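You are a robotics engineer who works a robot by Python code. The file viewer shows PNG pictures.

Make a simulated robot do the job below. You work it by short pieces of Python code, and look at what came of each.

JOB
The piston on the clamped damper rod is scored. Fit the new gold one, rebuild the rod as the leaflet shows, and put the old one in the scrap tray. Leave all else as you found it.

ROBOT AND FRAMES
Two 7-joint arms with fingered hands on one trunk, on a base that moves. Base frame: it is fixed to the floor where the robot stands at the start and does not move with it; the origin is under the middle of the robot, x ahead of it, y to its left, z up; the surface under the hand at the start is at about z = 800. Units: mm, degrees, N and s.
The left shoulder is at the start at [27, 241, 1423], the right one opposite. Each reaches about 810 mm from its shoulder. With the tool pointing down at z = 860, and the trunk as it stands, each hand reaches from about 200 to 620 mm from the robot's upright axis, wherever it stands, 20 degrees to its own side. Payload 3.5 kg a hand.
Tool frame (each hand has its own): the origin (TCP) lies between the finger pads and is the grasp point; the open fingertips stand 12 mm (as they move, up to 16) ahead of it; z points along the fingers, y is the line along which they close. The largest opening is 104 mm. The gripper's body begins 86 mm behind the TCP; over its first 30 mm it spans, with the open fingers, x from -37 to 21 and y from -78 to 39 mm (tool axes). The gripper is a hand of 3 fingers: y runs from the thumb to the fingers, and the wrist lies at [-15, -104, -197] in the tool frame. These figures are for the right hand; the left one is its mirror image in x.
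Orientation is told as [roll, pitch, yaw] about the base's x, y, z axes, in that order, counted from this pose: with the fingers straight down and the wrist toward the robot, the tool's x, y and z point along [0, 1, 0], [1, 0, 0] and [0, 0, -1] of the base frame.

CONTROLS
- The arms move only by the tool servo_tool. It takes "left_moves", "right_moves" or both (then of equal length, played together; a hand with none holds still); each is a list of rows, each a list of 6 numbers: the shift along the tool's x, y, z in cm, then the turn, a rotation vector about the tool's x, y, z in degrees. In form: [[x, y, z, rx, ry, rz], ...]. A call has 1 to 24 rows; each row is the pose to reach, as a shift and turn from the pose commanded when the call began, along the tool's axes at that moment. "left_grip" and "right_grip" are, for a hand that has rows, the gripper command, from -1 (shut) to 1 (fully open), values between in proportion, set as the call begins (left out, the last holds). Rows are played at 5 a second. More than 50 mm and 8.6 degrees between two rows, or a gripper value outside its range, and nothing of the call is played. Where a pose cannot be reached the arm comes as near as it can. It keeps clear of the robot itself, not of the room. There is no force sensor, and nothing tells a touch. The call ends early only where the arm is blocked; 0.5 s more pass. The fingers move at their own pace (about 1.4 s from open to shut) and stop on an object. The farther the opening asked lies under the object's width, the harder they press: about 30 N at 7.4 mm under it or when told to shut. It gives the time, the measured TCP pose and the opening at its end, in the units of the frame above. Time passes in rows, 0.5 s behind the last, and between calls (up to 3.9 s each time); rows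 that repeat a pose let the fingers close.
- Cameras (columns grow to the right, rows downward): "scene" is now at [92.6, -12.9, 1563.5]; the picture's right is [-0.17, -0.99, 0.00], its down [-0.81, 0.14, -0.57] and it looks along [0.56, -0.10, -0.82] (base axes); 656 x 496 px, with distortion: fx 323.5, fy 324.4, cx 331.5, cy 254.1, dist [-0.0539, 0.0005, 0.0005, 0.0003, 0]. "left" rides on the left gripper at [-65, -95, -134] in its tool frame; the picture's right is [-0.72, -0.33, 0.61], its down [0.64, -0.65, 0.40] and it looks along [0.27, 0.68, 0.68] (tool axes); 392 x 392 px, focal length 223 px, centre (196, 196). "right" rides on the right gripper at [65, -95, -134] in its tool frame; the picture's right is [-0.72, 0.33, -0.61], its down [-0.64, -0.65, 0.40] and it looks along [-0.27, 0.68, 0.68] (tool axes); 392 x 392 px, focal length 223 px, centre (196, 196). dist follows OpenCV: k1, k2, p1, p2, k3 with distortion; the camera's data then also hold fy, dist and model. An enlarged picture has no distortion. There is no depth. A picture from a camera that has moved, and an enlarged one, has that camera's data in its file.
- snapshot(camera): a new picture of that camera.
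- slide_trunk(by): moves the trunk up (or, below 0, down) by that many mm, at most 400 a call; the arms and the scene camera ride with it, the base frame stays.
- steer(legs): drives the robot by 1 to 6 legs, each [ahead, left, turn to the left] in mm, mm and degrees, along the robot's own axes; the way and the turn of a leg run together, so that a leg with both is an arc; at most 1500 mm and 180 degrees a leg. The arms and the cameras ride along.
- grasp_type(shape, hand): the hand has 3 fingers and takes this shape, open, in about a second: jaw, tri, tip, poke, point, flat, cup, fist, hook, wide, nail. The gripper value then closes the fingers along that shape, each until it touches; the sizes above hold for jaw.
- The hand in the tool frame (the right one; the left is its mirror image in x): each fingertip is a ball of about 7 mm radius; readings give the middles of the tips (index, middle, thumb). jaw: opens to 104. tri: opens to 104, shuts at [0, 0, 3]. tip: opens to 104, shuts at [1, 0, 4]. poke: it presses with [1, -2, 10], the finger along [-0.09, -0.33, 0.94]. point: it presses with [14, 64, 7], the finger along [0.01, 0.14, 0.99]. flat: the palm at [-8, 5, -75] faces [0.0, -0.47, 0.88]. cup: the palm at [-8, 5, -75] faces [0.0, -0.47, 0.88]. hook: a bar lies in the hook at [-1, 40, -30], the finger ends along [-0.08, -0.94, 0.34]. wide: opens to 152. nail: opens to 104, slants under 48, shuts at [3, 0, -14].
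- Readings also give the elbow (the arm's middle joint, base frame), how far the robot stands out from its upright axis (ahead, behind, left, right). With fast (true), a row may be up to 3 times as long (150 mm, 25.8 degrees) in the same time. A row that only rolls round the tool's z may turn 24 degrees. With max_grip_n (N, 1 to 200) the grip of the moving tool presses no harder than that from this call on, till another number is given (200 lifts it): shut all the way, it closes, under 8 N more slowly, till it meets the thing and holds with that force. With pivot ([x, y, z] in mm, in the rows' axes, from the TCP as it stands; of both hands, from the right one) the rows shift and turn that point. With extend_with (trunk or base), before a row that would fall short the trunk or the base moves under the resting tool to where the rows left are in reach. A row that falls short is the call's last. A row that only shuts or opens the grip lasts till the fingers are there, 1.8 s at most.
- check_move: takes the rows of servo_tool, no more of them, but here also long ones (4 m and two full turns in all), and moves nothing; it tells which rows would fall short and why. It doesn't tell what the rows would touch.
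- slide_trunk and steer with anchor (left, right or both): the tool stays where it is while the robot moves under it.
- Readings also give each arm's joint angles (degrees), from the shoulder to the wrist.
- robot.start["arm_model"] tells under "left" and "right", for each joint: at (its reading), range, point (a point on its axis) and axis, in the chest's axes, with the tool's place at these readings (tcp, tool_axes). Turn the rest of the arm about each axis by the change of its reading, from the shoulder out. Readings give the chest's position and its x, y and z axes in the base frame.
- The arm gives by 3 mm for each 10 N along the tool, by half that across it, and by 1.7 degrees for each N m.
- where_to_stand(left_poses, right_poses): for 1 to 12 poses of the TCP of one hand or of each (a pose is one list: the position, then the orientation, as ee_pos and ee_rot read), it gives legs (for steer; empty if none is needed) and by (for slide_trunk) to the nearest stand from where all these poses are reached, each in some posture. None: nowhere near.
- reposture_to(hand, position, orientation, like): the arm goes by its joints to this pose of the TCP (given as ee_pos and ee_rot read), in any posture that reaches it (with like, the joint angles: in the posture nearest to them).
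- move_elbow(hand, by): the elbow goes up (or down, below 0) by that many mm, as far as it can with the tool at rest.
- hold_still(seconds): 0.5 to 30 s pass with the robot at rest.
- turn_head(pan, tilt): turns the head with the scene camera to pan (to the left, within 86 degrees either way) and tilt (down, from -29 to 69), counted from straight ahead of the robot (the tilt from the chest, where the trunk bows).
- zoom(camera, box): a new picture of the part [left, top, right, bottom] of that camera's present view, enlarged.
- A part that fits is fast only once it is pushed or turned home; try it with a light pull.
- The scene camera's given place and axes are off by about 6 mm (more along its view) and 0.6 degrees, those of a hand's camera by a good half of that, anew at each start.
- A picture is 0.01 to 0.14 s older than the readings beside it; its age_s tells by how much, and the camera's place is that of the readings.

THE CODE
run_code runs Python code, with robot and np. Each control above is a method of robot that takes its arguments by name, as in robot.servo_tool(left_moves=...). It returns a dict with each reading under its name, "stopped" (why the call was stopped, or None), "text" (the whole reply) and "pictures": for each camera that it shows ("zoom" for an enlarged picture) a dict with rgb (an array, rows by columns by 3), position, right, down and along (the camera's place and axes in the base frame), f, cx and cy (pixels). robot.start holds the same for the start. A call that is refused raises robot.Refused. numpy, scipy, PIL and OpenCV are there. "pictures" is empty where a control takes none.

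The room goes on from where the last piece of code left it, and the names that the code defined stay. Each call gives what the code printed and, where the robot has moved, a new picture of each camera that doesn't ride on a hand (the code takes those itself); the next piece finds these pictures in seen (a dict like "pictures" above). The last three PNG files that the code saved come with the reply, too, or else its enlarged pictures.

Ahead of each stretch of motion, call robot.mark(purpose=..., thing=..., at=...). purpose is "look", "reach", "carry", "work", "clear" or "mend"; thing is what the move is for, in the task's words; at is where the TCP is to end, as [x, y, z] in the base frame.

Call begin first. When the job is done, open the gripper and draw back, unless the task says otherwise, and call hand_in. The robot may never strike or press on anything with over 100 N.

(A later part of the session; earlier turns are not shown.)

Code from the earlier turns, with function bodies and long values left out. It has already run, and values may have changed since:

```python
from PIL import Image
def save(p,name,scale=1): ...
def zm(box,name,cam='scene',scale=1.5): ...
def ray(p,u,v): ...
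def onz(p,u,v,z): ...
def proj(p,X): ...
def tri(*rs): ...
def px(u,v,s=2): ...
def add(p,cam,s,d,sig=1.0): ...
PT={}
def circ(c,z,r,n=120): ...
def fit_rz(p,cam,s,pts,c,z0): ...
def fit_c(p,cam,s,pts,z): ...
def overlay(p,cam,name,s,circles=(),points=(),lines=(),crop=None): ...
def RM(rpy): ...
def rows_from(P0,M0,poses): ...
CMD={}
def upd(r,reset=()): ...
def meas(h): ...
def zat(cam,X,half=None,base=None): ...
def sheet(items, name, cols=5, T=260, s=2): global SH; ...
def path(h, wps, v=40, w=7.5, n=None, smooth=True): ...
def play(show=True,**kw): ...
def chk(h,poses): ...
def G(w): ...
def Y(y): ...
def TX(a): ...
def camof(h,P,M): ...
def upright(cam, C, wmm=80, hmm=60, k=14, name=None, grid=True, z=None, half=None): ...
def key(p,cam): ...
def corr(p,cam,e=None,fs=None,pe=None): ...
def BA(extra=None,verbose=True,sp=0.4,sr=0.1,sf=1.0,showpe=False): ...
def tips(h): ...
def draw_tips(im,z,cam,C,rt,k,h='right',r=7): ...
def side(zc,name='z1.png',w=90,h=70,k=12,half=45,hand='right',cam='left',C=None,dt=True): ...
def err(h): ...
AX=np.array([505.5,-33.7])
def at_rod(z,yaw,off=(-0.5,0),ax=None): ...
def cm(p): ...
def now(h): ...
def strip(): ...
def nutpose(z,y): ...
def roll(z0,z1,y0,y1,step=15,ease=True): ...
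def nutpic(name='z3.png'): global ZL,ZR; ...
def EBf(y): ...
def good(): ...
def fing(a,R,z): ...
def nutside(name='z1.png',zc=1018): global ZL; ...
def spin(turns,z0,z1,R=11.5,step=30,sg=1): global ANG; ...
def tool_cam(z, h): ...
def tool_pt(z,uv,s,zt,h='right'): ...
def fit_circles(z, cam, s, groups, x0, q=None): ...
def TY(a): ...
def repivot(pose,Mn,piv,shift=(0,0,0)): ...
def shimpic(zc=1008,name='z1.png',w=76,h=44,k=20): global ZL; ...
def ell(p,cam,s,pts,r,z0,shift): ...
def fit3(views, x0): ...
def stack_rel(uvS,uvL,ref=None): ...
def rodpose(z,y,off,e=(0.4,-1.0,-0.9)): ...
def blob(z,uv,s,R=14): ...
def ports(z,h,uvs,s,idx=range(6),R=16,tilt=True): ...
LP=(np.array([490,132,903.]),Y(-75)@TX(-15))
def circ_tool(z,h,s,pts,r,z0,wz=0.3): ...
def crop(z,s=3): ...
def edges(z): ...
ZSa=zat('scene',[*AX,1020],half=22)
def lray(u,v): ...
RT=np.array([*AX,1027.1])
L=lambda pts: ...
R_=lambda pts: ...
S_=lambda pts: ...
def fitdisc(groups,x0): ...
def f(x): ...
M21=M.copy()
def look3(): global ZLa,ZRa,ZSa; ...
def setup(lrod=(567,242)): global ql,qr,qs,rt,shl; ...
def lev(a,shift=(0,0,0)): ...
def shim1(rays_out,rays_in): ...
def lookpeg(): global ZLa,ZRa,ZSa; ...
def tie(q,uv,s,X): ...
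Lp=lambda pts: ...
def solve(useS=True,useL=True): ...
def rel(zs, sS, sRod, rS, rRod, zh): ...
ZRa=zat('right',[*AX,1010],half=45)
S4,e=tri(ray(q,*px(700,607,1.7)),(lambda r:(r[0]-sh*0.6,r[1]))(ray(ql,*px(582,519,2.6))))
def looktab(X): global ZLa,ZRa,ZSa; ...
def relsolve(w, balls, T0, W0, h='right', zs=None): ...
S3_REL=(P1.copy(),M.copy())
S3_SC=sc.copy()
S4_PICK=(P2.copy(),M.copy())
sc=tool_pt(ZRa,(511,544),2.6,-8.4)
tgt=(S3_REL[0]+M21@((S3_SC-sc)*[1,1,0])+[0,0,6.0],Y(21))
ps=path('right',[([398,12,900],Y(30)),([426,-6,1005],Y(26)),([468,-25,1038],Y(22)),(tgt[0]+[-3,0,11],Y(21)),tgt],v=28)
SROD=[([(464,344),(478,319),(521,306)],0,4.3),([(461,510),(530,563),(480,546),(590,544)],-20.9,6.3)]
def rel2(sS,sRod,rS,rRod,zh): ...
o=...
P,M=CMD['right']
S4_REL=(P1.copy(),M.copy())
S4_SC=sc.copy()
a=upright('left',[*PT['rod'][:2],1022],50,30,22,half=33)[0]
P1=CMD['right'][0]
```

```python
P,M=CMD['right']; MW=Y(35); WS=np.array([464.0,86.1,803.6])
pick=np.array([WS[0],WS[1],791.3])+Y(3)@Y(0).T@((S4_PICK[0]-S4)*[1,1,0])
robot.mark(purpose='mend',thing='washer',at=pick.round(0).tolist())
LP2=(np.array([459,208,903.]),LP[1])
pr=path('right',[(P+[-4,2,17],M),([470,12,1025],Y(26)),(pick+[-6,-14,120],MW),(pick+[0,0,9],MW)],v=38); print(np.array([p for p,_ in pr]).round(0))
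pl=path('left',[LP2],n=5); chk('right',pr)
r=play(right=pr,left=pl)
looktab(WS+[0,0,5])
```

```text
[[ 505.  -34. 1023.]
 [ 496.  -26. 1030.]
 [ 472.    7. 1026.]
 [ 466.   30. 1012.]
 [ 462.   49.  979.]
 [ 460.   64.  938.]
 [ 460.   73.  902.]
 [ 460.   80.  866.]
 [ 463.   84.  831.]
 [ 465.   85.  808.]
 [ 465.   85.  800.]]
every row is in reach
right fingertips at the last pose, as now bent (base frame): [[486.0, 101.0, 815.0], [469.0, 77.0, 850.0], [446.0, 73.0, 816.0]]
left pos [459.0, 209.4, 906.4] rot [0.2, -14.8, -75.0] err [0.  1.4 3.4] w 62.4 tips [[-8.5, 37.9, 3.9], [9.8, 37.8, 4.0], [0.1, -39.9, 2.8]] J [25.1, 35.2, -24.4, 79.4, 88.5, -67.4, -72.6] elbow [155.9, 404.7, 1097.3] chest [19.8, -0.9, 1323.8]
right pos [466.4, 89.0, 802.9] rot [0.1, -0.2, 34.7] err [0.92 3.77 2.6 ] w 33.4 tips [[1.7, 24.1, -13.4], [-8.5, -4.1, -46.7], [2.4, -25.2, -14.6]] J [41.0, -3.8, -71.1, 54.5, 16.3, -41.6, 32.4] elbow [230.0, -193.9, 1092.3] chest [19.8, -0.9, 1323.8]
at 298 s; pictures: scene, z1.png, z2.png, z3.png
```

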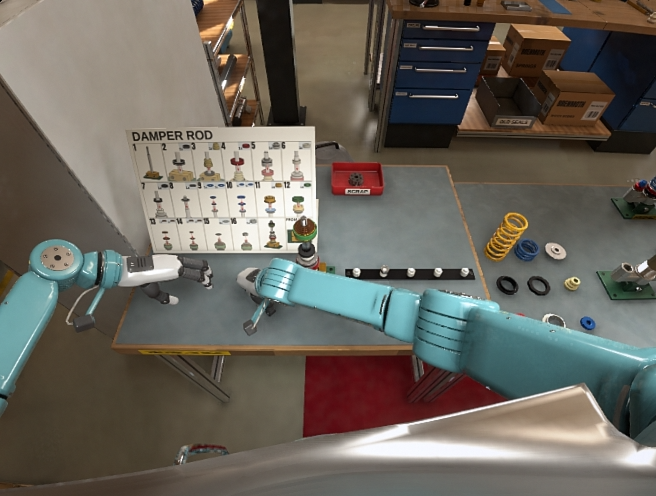

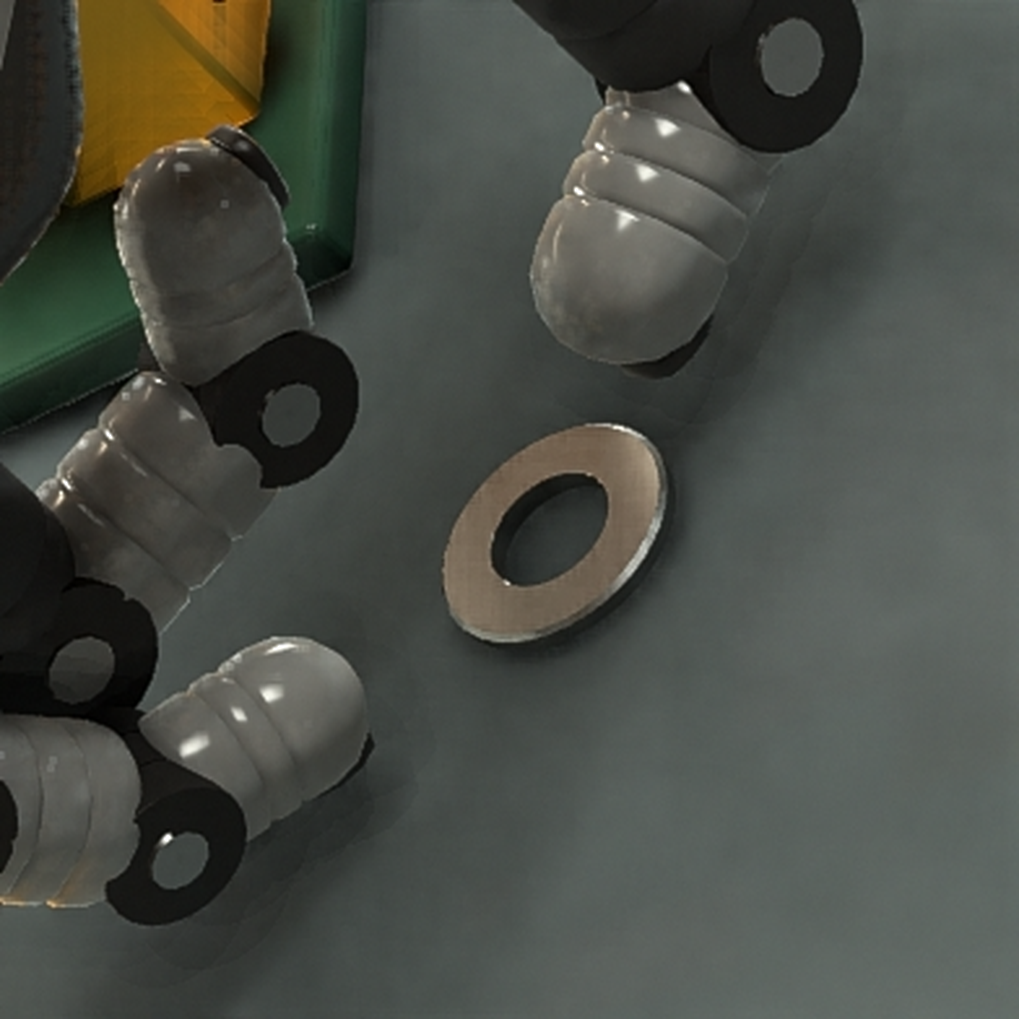

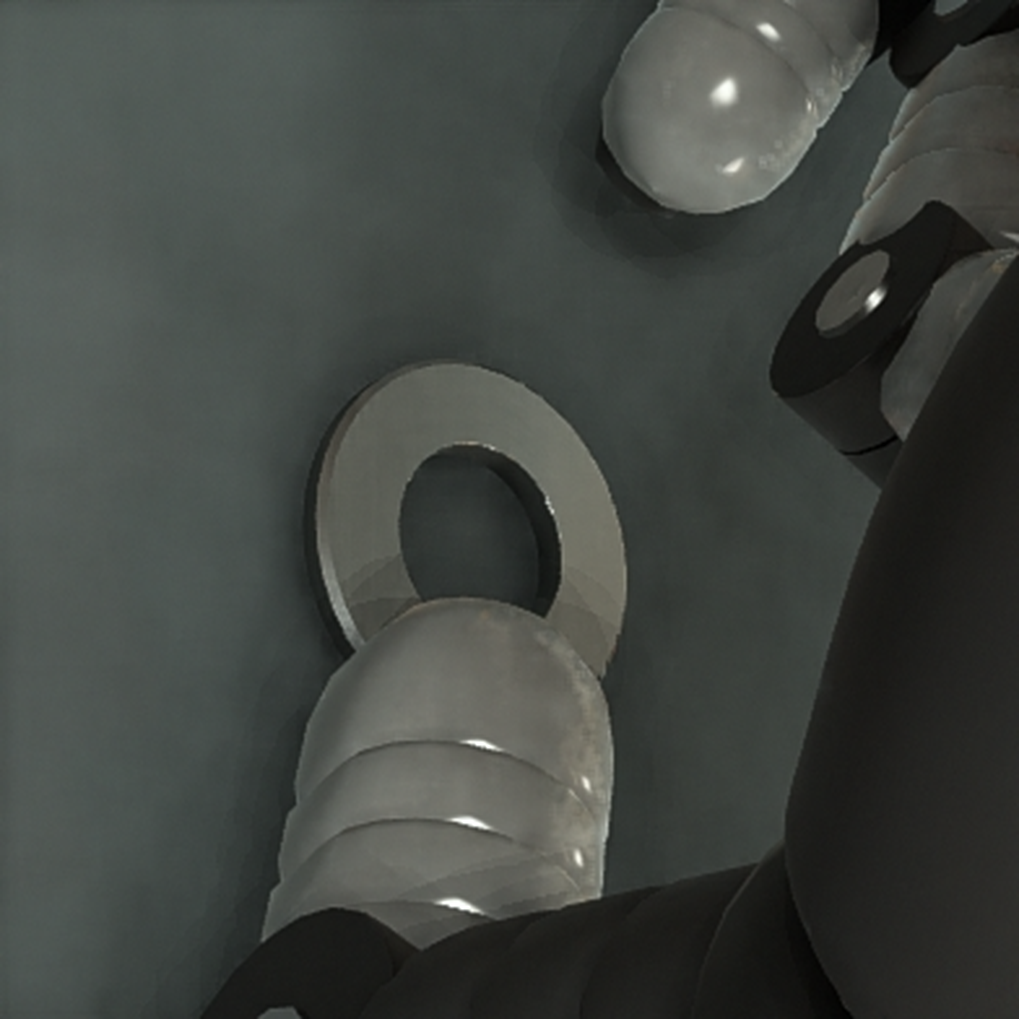

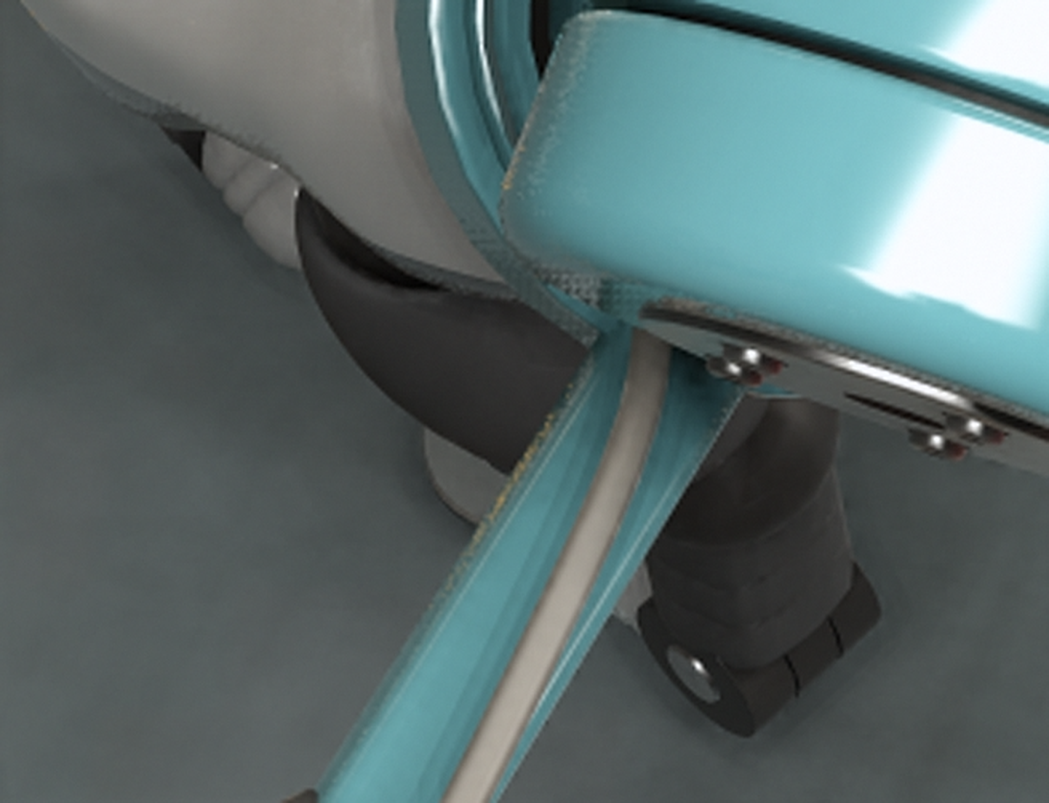

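```python
T0=[[1.8,23.9,-13.6],[1.9,-24.9,-15.0]]
W,B,e=relsolve({'right':(480,539),'left':(550,530)},{'right':{0:(708,107),1:(458,750)},'left':{0:(288,718),1:(626,268)}},T0,[0,0,0]); print(W,B,e)
Pn,Mn=now('right'); print('by readings',Mn.T@(WS-Pn))
P,M=CMD['right']; dz=W[2]+2.5+6.7+0.5; print(dz)
P1=P+M@[W[0]-2.3,W[1]+0.3,0]
assert 7<dz<13 and np.linalg.norm(P1-P)<6
r=play(right=[(P1-[0,0,d_],M) for d_ in(dz*.35,dz*.8,dz)],show=False)
P2=CMD['right'][0]
r=play(right=[(P2,M)]*5,right_grip=-1,max_grip_n=5)
robot.mark(purpose='carry',thing='washer',at=[505,-33,1020])
r=play(right=[(P2+[0,0,d_],M) for d_ in(3,9,15,18)])
looktab(WS+[0,0,18])
```

```text
[-1.12 -4.21 -0.68] [[  2.18  24.9  -13.57]
 [  2.45 -24.92 -15.36]] 0.7
by readings [-0.03 -4.25 -0.28]
9.02
right pos [466.8, 80.6, 793.6] rot [0.1, -0.4, 34.8] err [2.56 0.41 2.32] w 16.1 tips [[3.1, 14.0, -12.8], [-8.2, -2.6, -55.7], [1.0, -18.1, -14.1]] J [43.1, -2.1, -76.6, 54.3, 18.5, -39.5, 36.6] elbow [237.7, -202.8, 1096.1] chest [17.7, -1.1, 1323.6]
right pos [466.6, 80.4, 810.4] rot [0.1, -0.3, 34.8] err [2.36 0.21 1.12] w 15.8 tips [[3.1, 14.0, -12.8], [-7.5, -2.6, -57.3], [1.0, -18.1, -14.1]] J [43.5, -0.1, -76.0, 59.8, 18.6, -43.3, 36.9] elbow [241.2, -212.0, 1096.0] chest [17.8, -1.1, 1323.6]
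at 303 s; pictures: scene, z1.png, z2.png, z3.png
```

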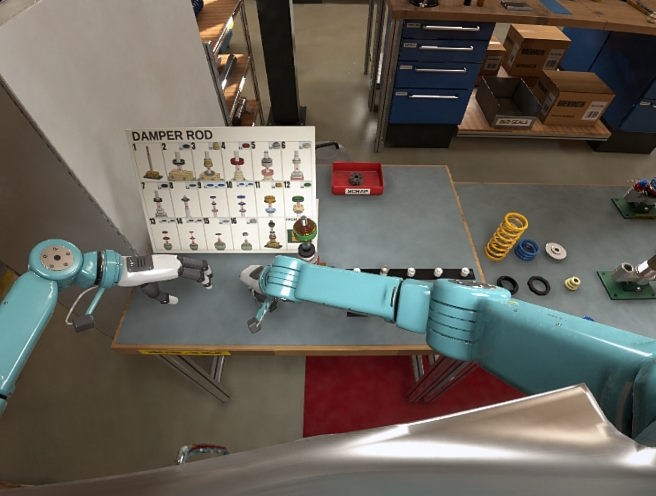

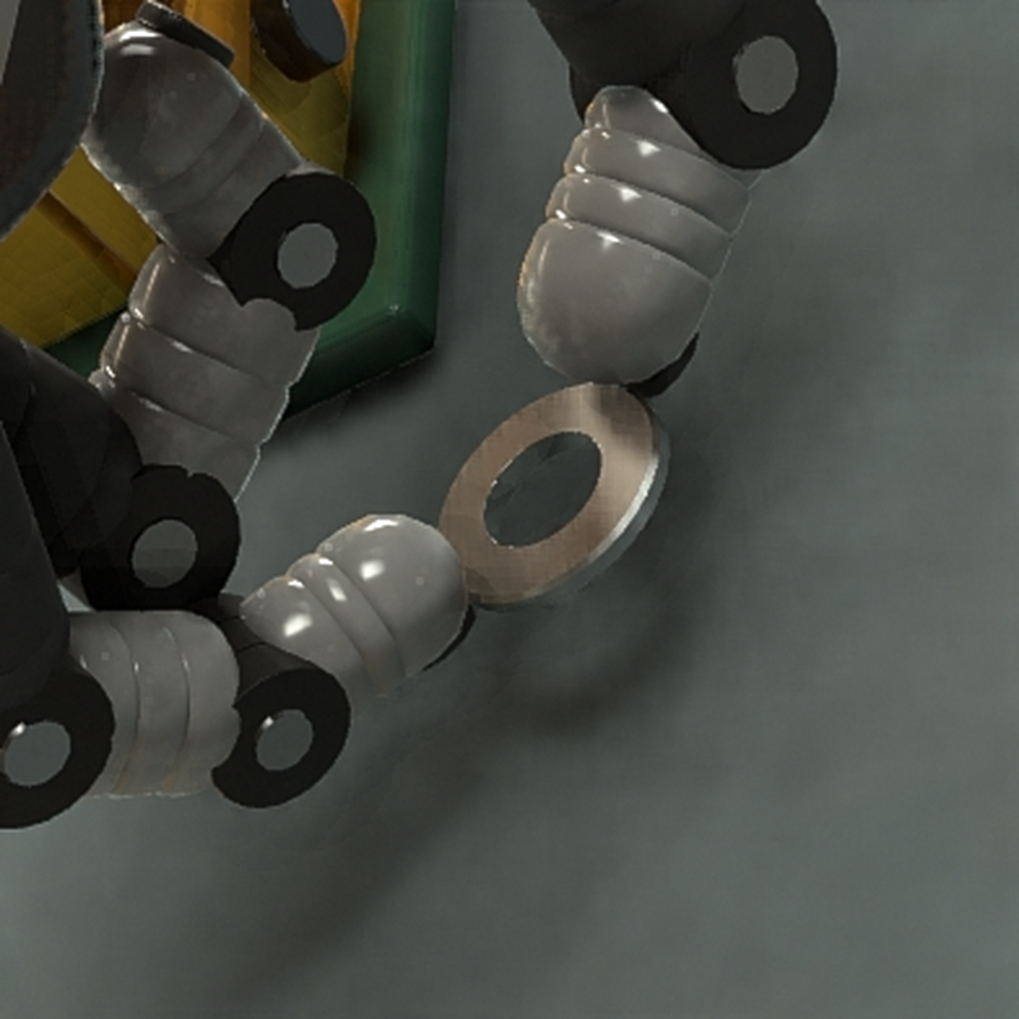

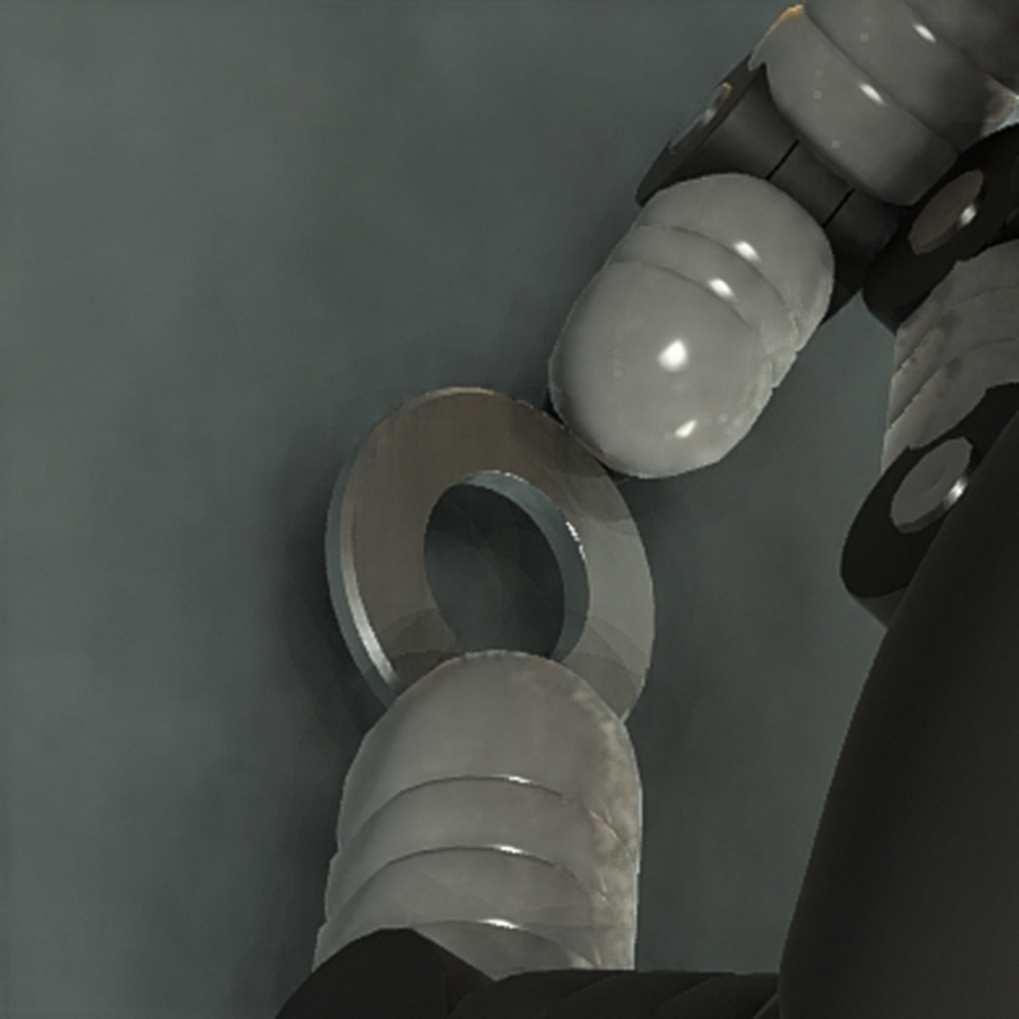

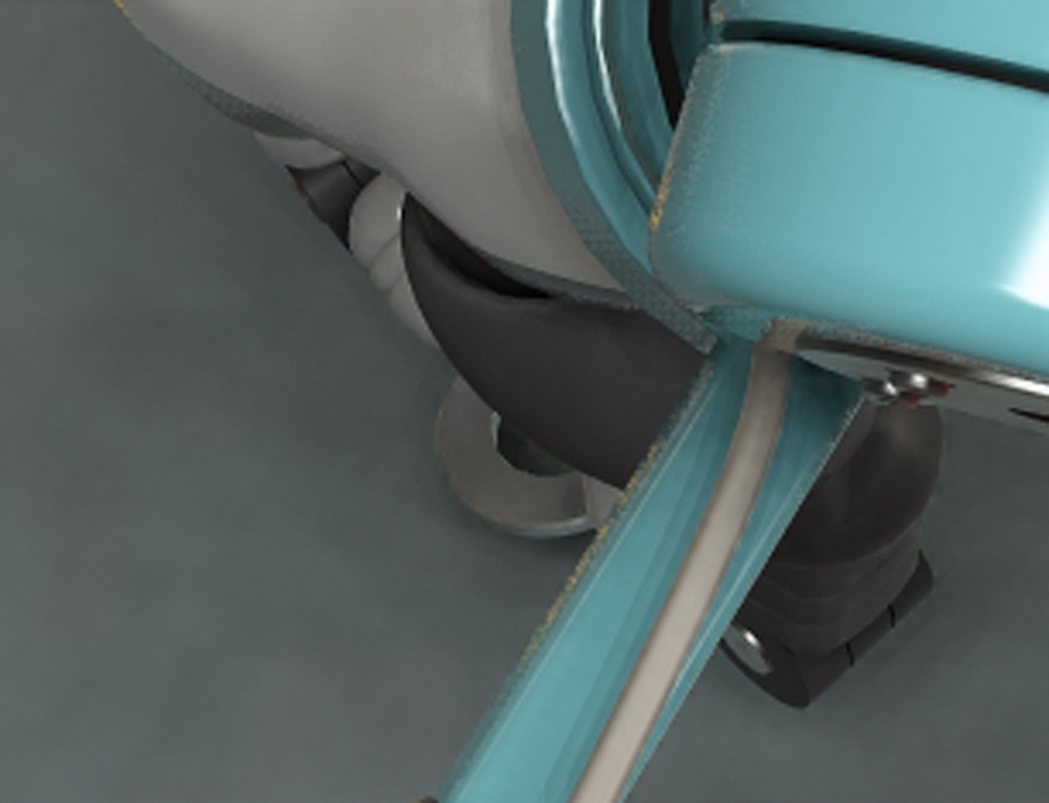

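```python
sc=tool_pt(ZRa,(507,571),2.6,-9.1); print(sc)
tgt=(S4_REL[0]+M21@((S4_SC-sc)*[1,1,0])+[0,0,5.8],Y(21))
ps=path('right',[([463,74,900],Y(32)),([468,48,1010],Y(27)),([486,5,1040],Y(23)),(tgt[0]+[-1,3,11],Y(21)),tgt],v=28); chk('right',ps)
r=play(right=ps)
look3()
```

```text
[ 5.07 -1.45 -9.1 ]
every row is in reach
right fingertips at the last pose, as now bent (base frame): [[522.0, -29.0, 1037.0], [509.0, -46.0, 1081.0], [492.0, -42.0, 1038.0]]
right pos [508.0, -38.2, 1022.7] rot [0.0, -0.3, 20.9] err [-0.52 -1.24  0.1 ] w 15.8 tips [[3.1, 14.0, -12.8], [-8.2, -2.1, -57.2], [1.0, -18.1, -14.1]] J [55.2, 20.8, -60.8, 99.7, 31.1, -79.1, 42.2] elbow [278.0, -323.5, 1155.6] chest [17.8, -1.1, 1323.9]
at 306 s; pictures: scene, z1.png, z2.png, z3.png
```

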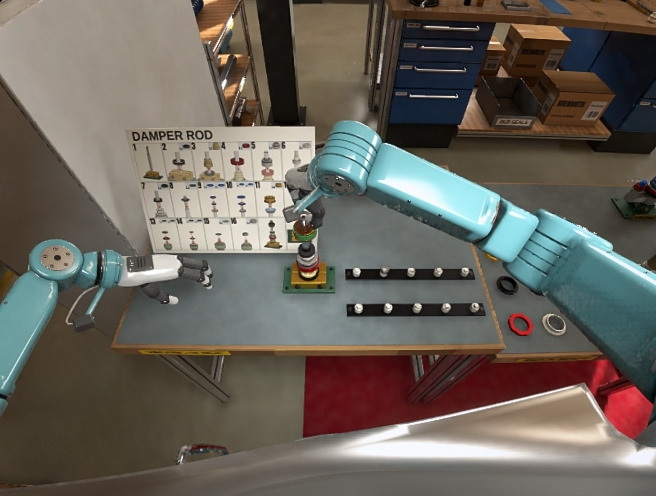

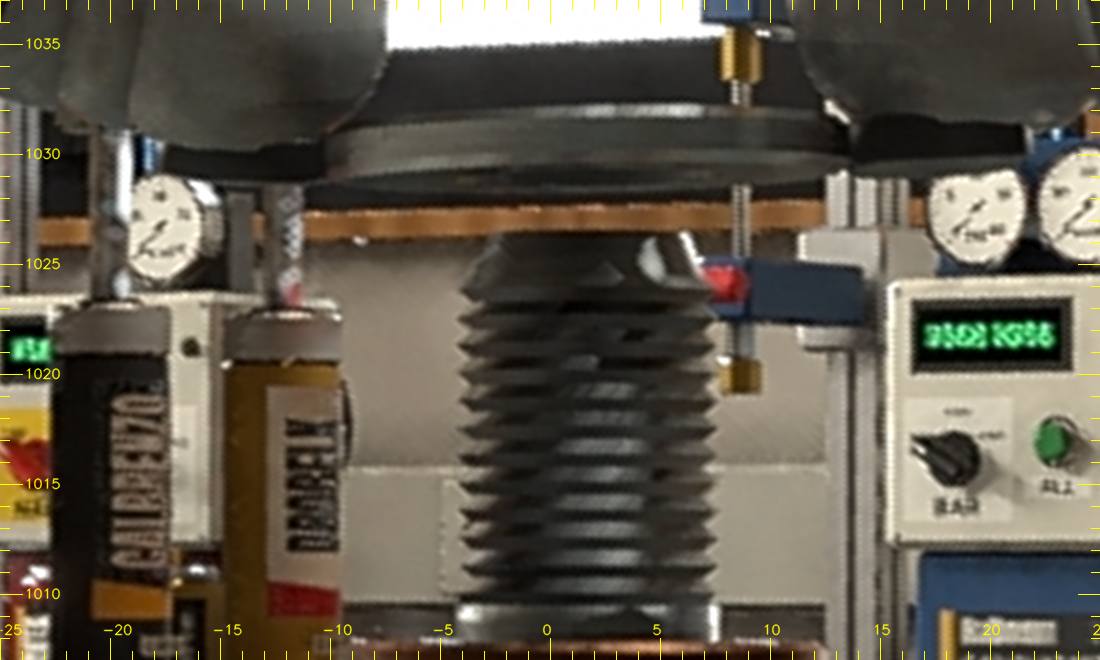

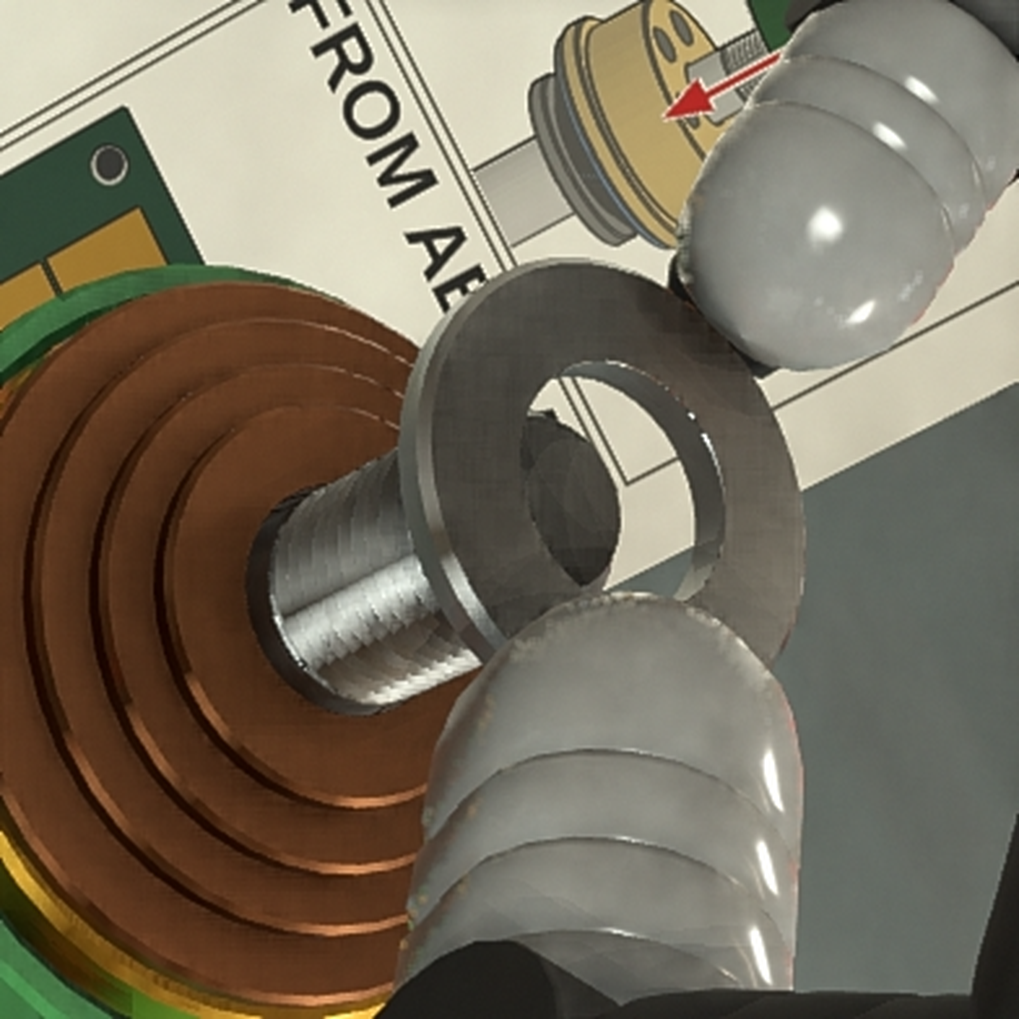

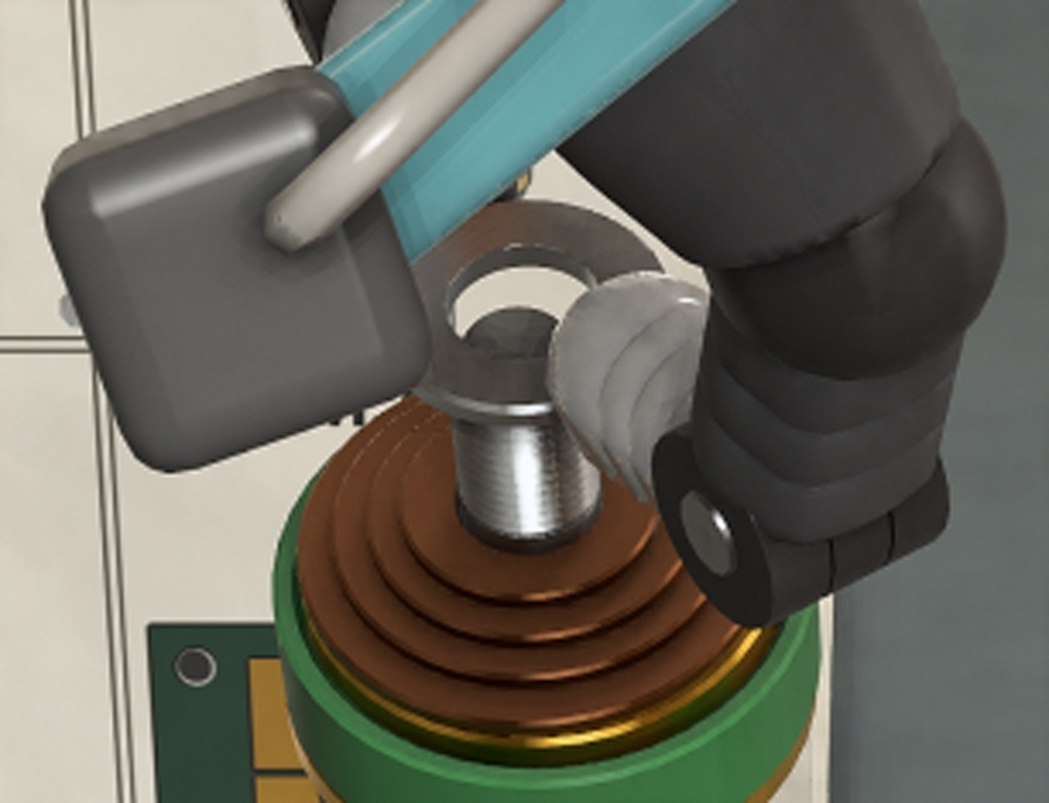

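```python
SROD=[([(463,346),(477,321),(520,307),(552,315)],0,4.3),([(458,500),(528,554),(478,537),(588,533),(603,497)],-19.1,6.3)]
o=rel2([([(447,305),(526,243),(468,263),(470,343),(522,358),(585,262)],0,6.3),([(520,201),(620,222),(520,402),(440,385)],0,11.4)],SROD,
    [([(522,460),(727,500),(600,361),(552,385),(685,400),(545,550),(712,570)],0,6.3)],
    [([(548,417),(592,445),(621,515),(612,560),(608,472),(588,584)],0,4.3)],2.5+2.6)
P,M=CMD['right']; P1=P+M21@[-o[0]*0.9,0,0]
r=play(right=[(P1-[0,0,d_],M) for d_ in(1.2,2.8,4.0)])
look3()
```

```text
scene [-1.05 -0.3 ] 0.49 0.29
right [-1.   -0.04] 0.17 0.15
right pos [508.1, -36.6, 1019.7] rot [0.0, -0.3, 20.9] err [-0.09 -0.5   1.1 ] w 15.8 tips [[3.1, 14.0, -12.8], [-8.2, -2.1, -57.2], [1.0, -18.1, -14.1]] J [54.9, 20.5, -61.0, 99.2, 30.6, -78.6, 42.2] elbow [277.6, -323.4, 1153.2] chest [17.6, -1.1, 1323.9]
at 307 s; pictures: scene, z1.png, z2.png, z3.png
```

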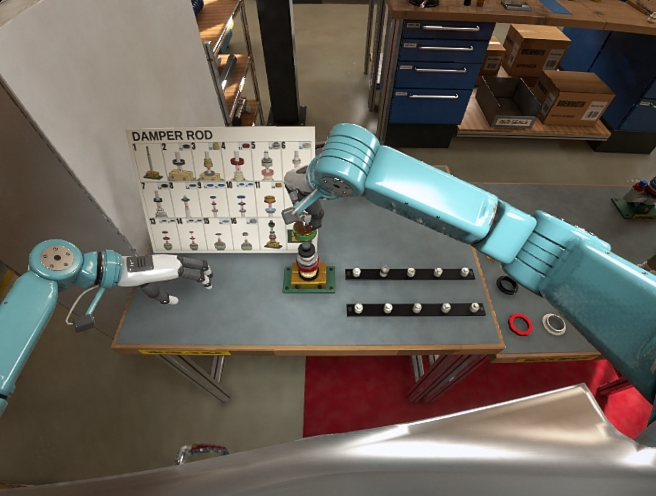

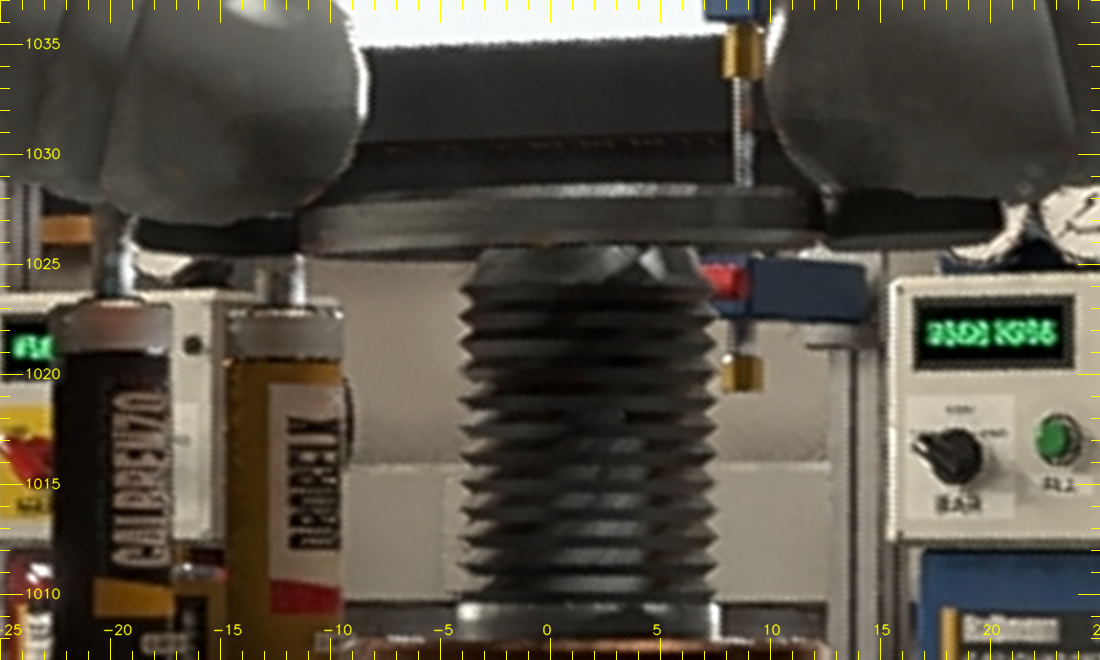

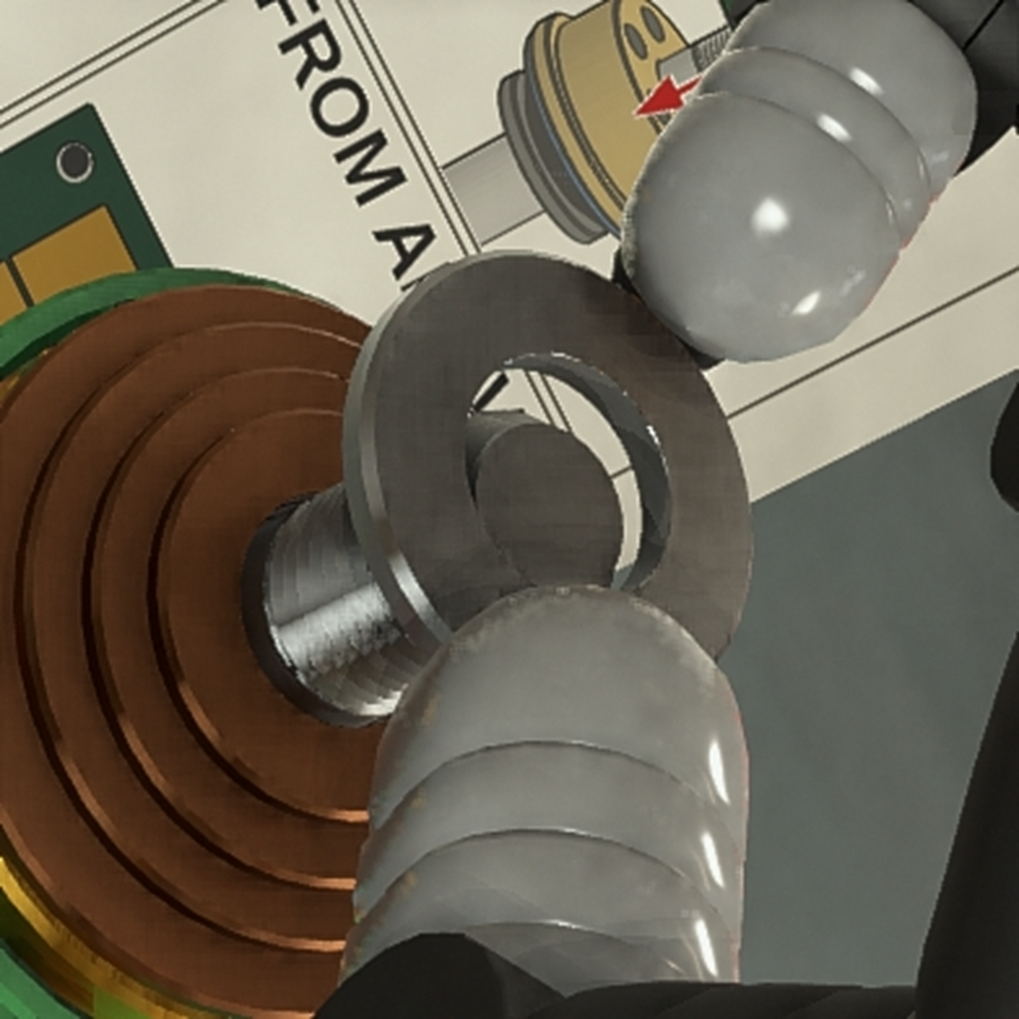

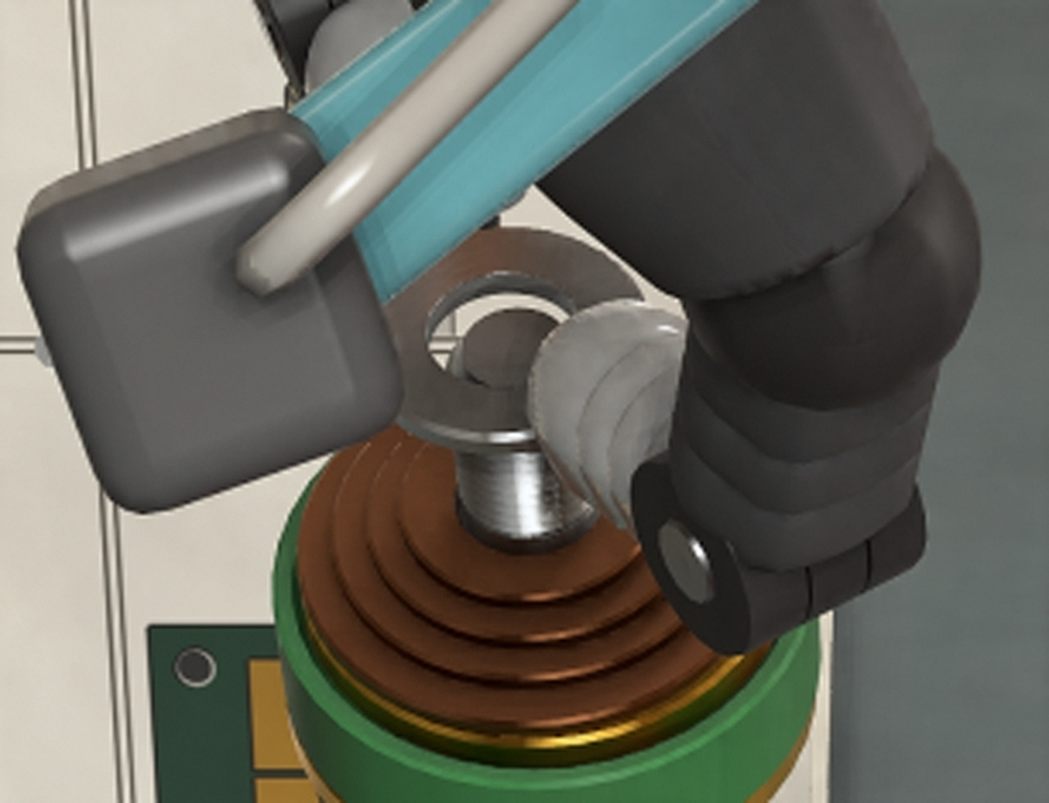

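```python
P,M=CMD['right']; P1=P+M21@[-0.45,-0.8,0]
r=play(right=[(P1-[0,0,d_],M) for d_ in(0.4,0.8)])
look3()
```

```text
right pos [508.0, -36.6, 1019.5] rot [0.0, -0.4, 20.9] err [0.39 0.21 1.7 ] w 15.8 tips [[3.1, 14.0, -12.8], [-8.2, -2.1, -57.2], [1.0, -18.1, -14.1]] J [54.9, 20.5, -61.0, 99.2, 30.6, -78.6, 42.2] elbow [277.6, -323.4, 1153.2] chest [17.6, -1.1, 1323.9]
at 308 s; pictures: scene, z1.png, z2.png, z3.png
```

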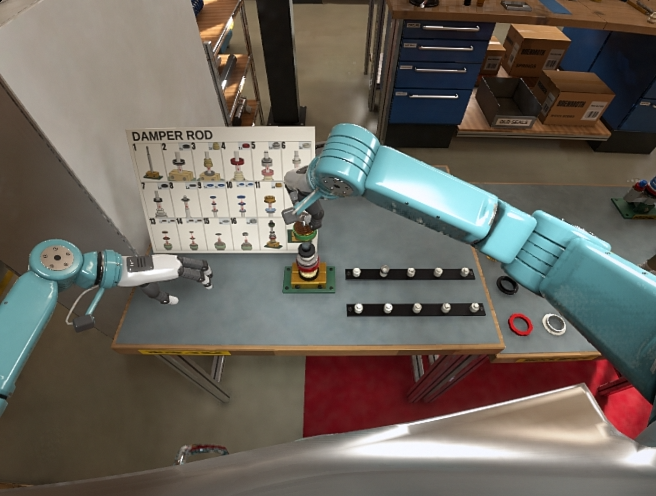

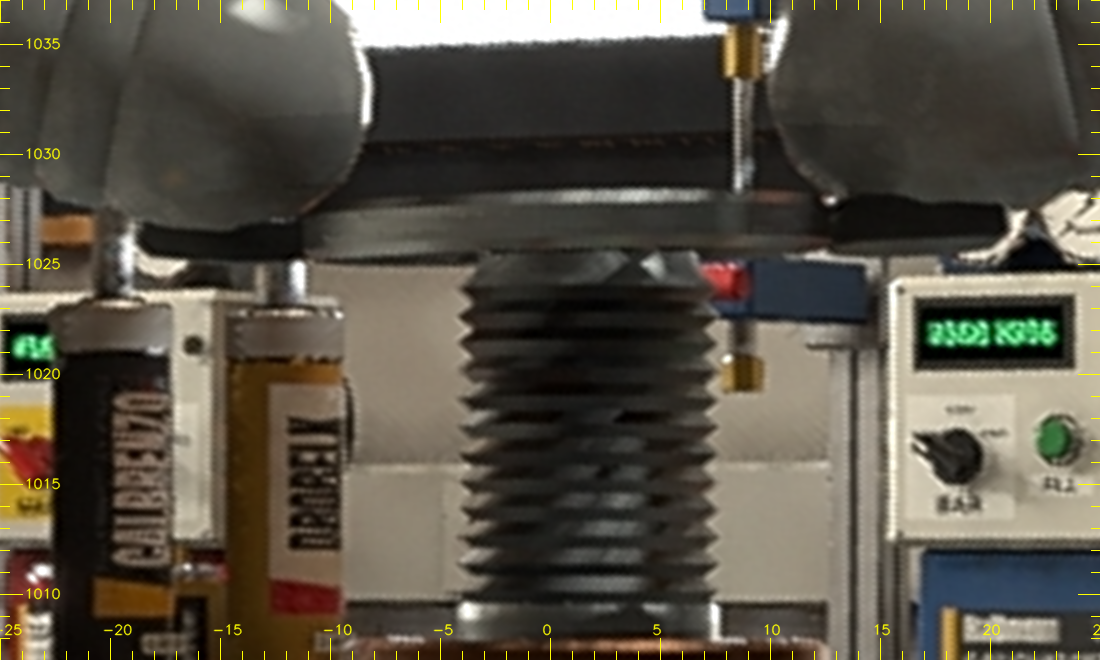

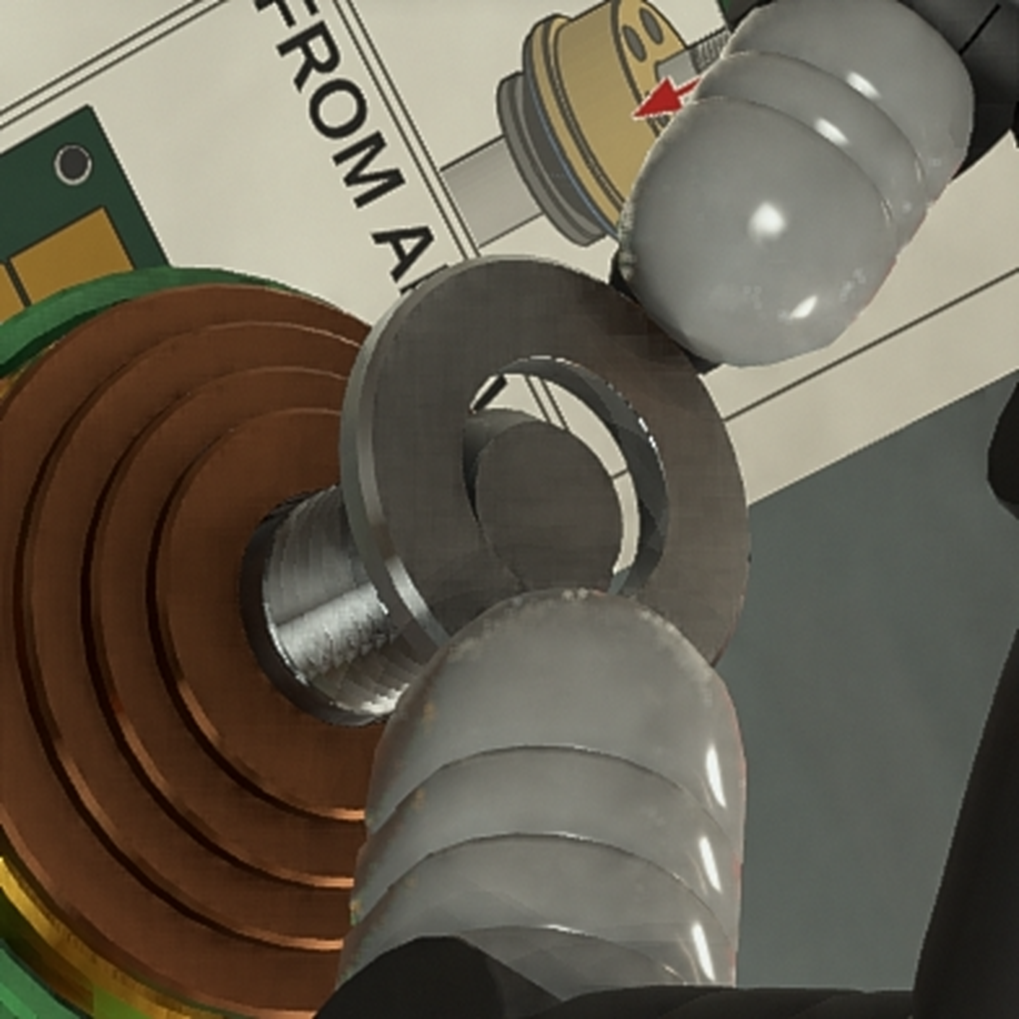

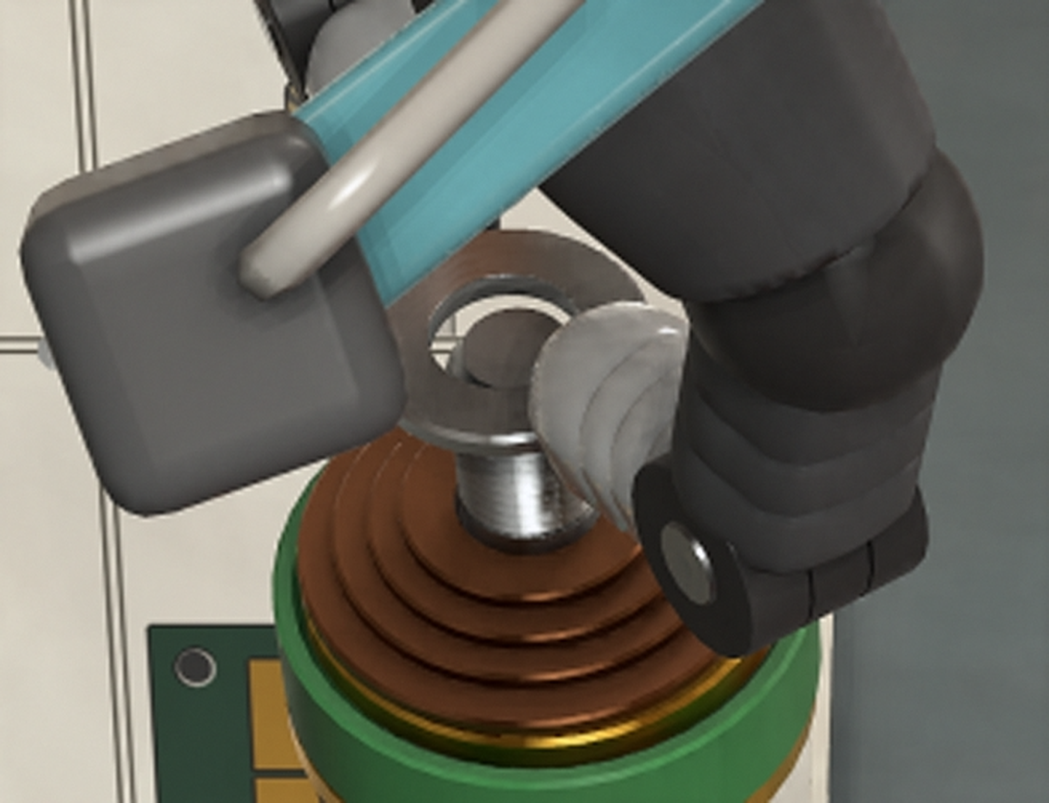

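```python
P,M=CMD['right']; P1=P+M21@[-0.5,-0.8,0]
r=play(right=[(P1-[0,0,0.3],M)])
look3()
```

```text
right pos [508.5, -37.2, 1018.0] rot [0.0, -0.3, 20.9] err [1.46 0.36 0.5 ] w 15.8 tips [[3.1, 14.0, -12.8], [-8.2, -2.1, -57.2], [1.0, -18.1, -14.1]] J [54.7, 20.7, -61.0, 99.3, 30.6, -78.5, 42.2] elbow [276.7, -324.9, 1152.3] chest [17.8, -1.1, 1323.9]
at 308 s; pictures: scene, z1.png, z2.png, z3.png
```

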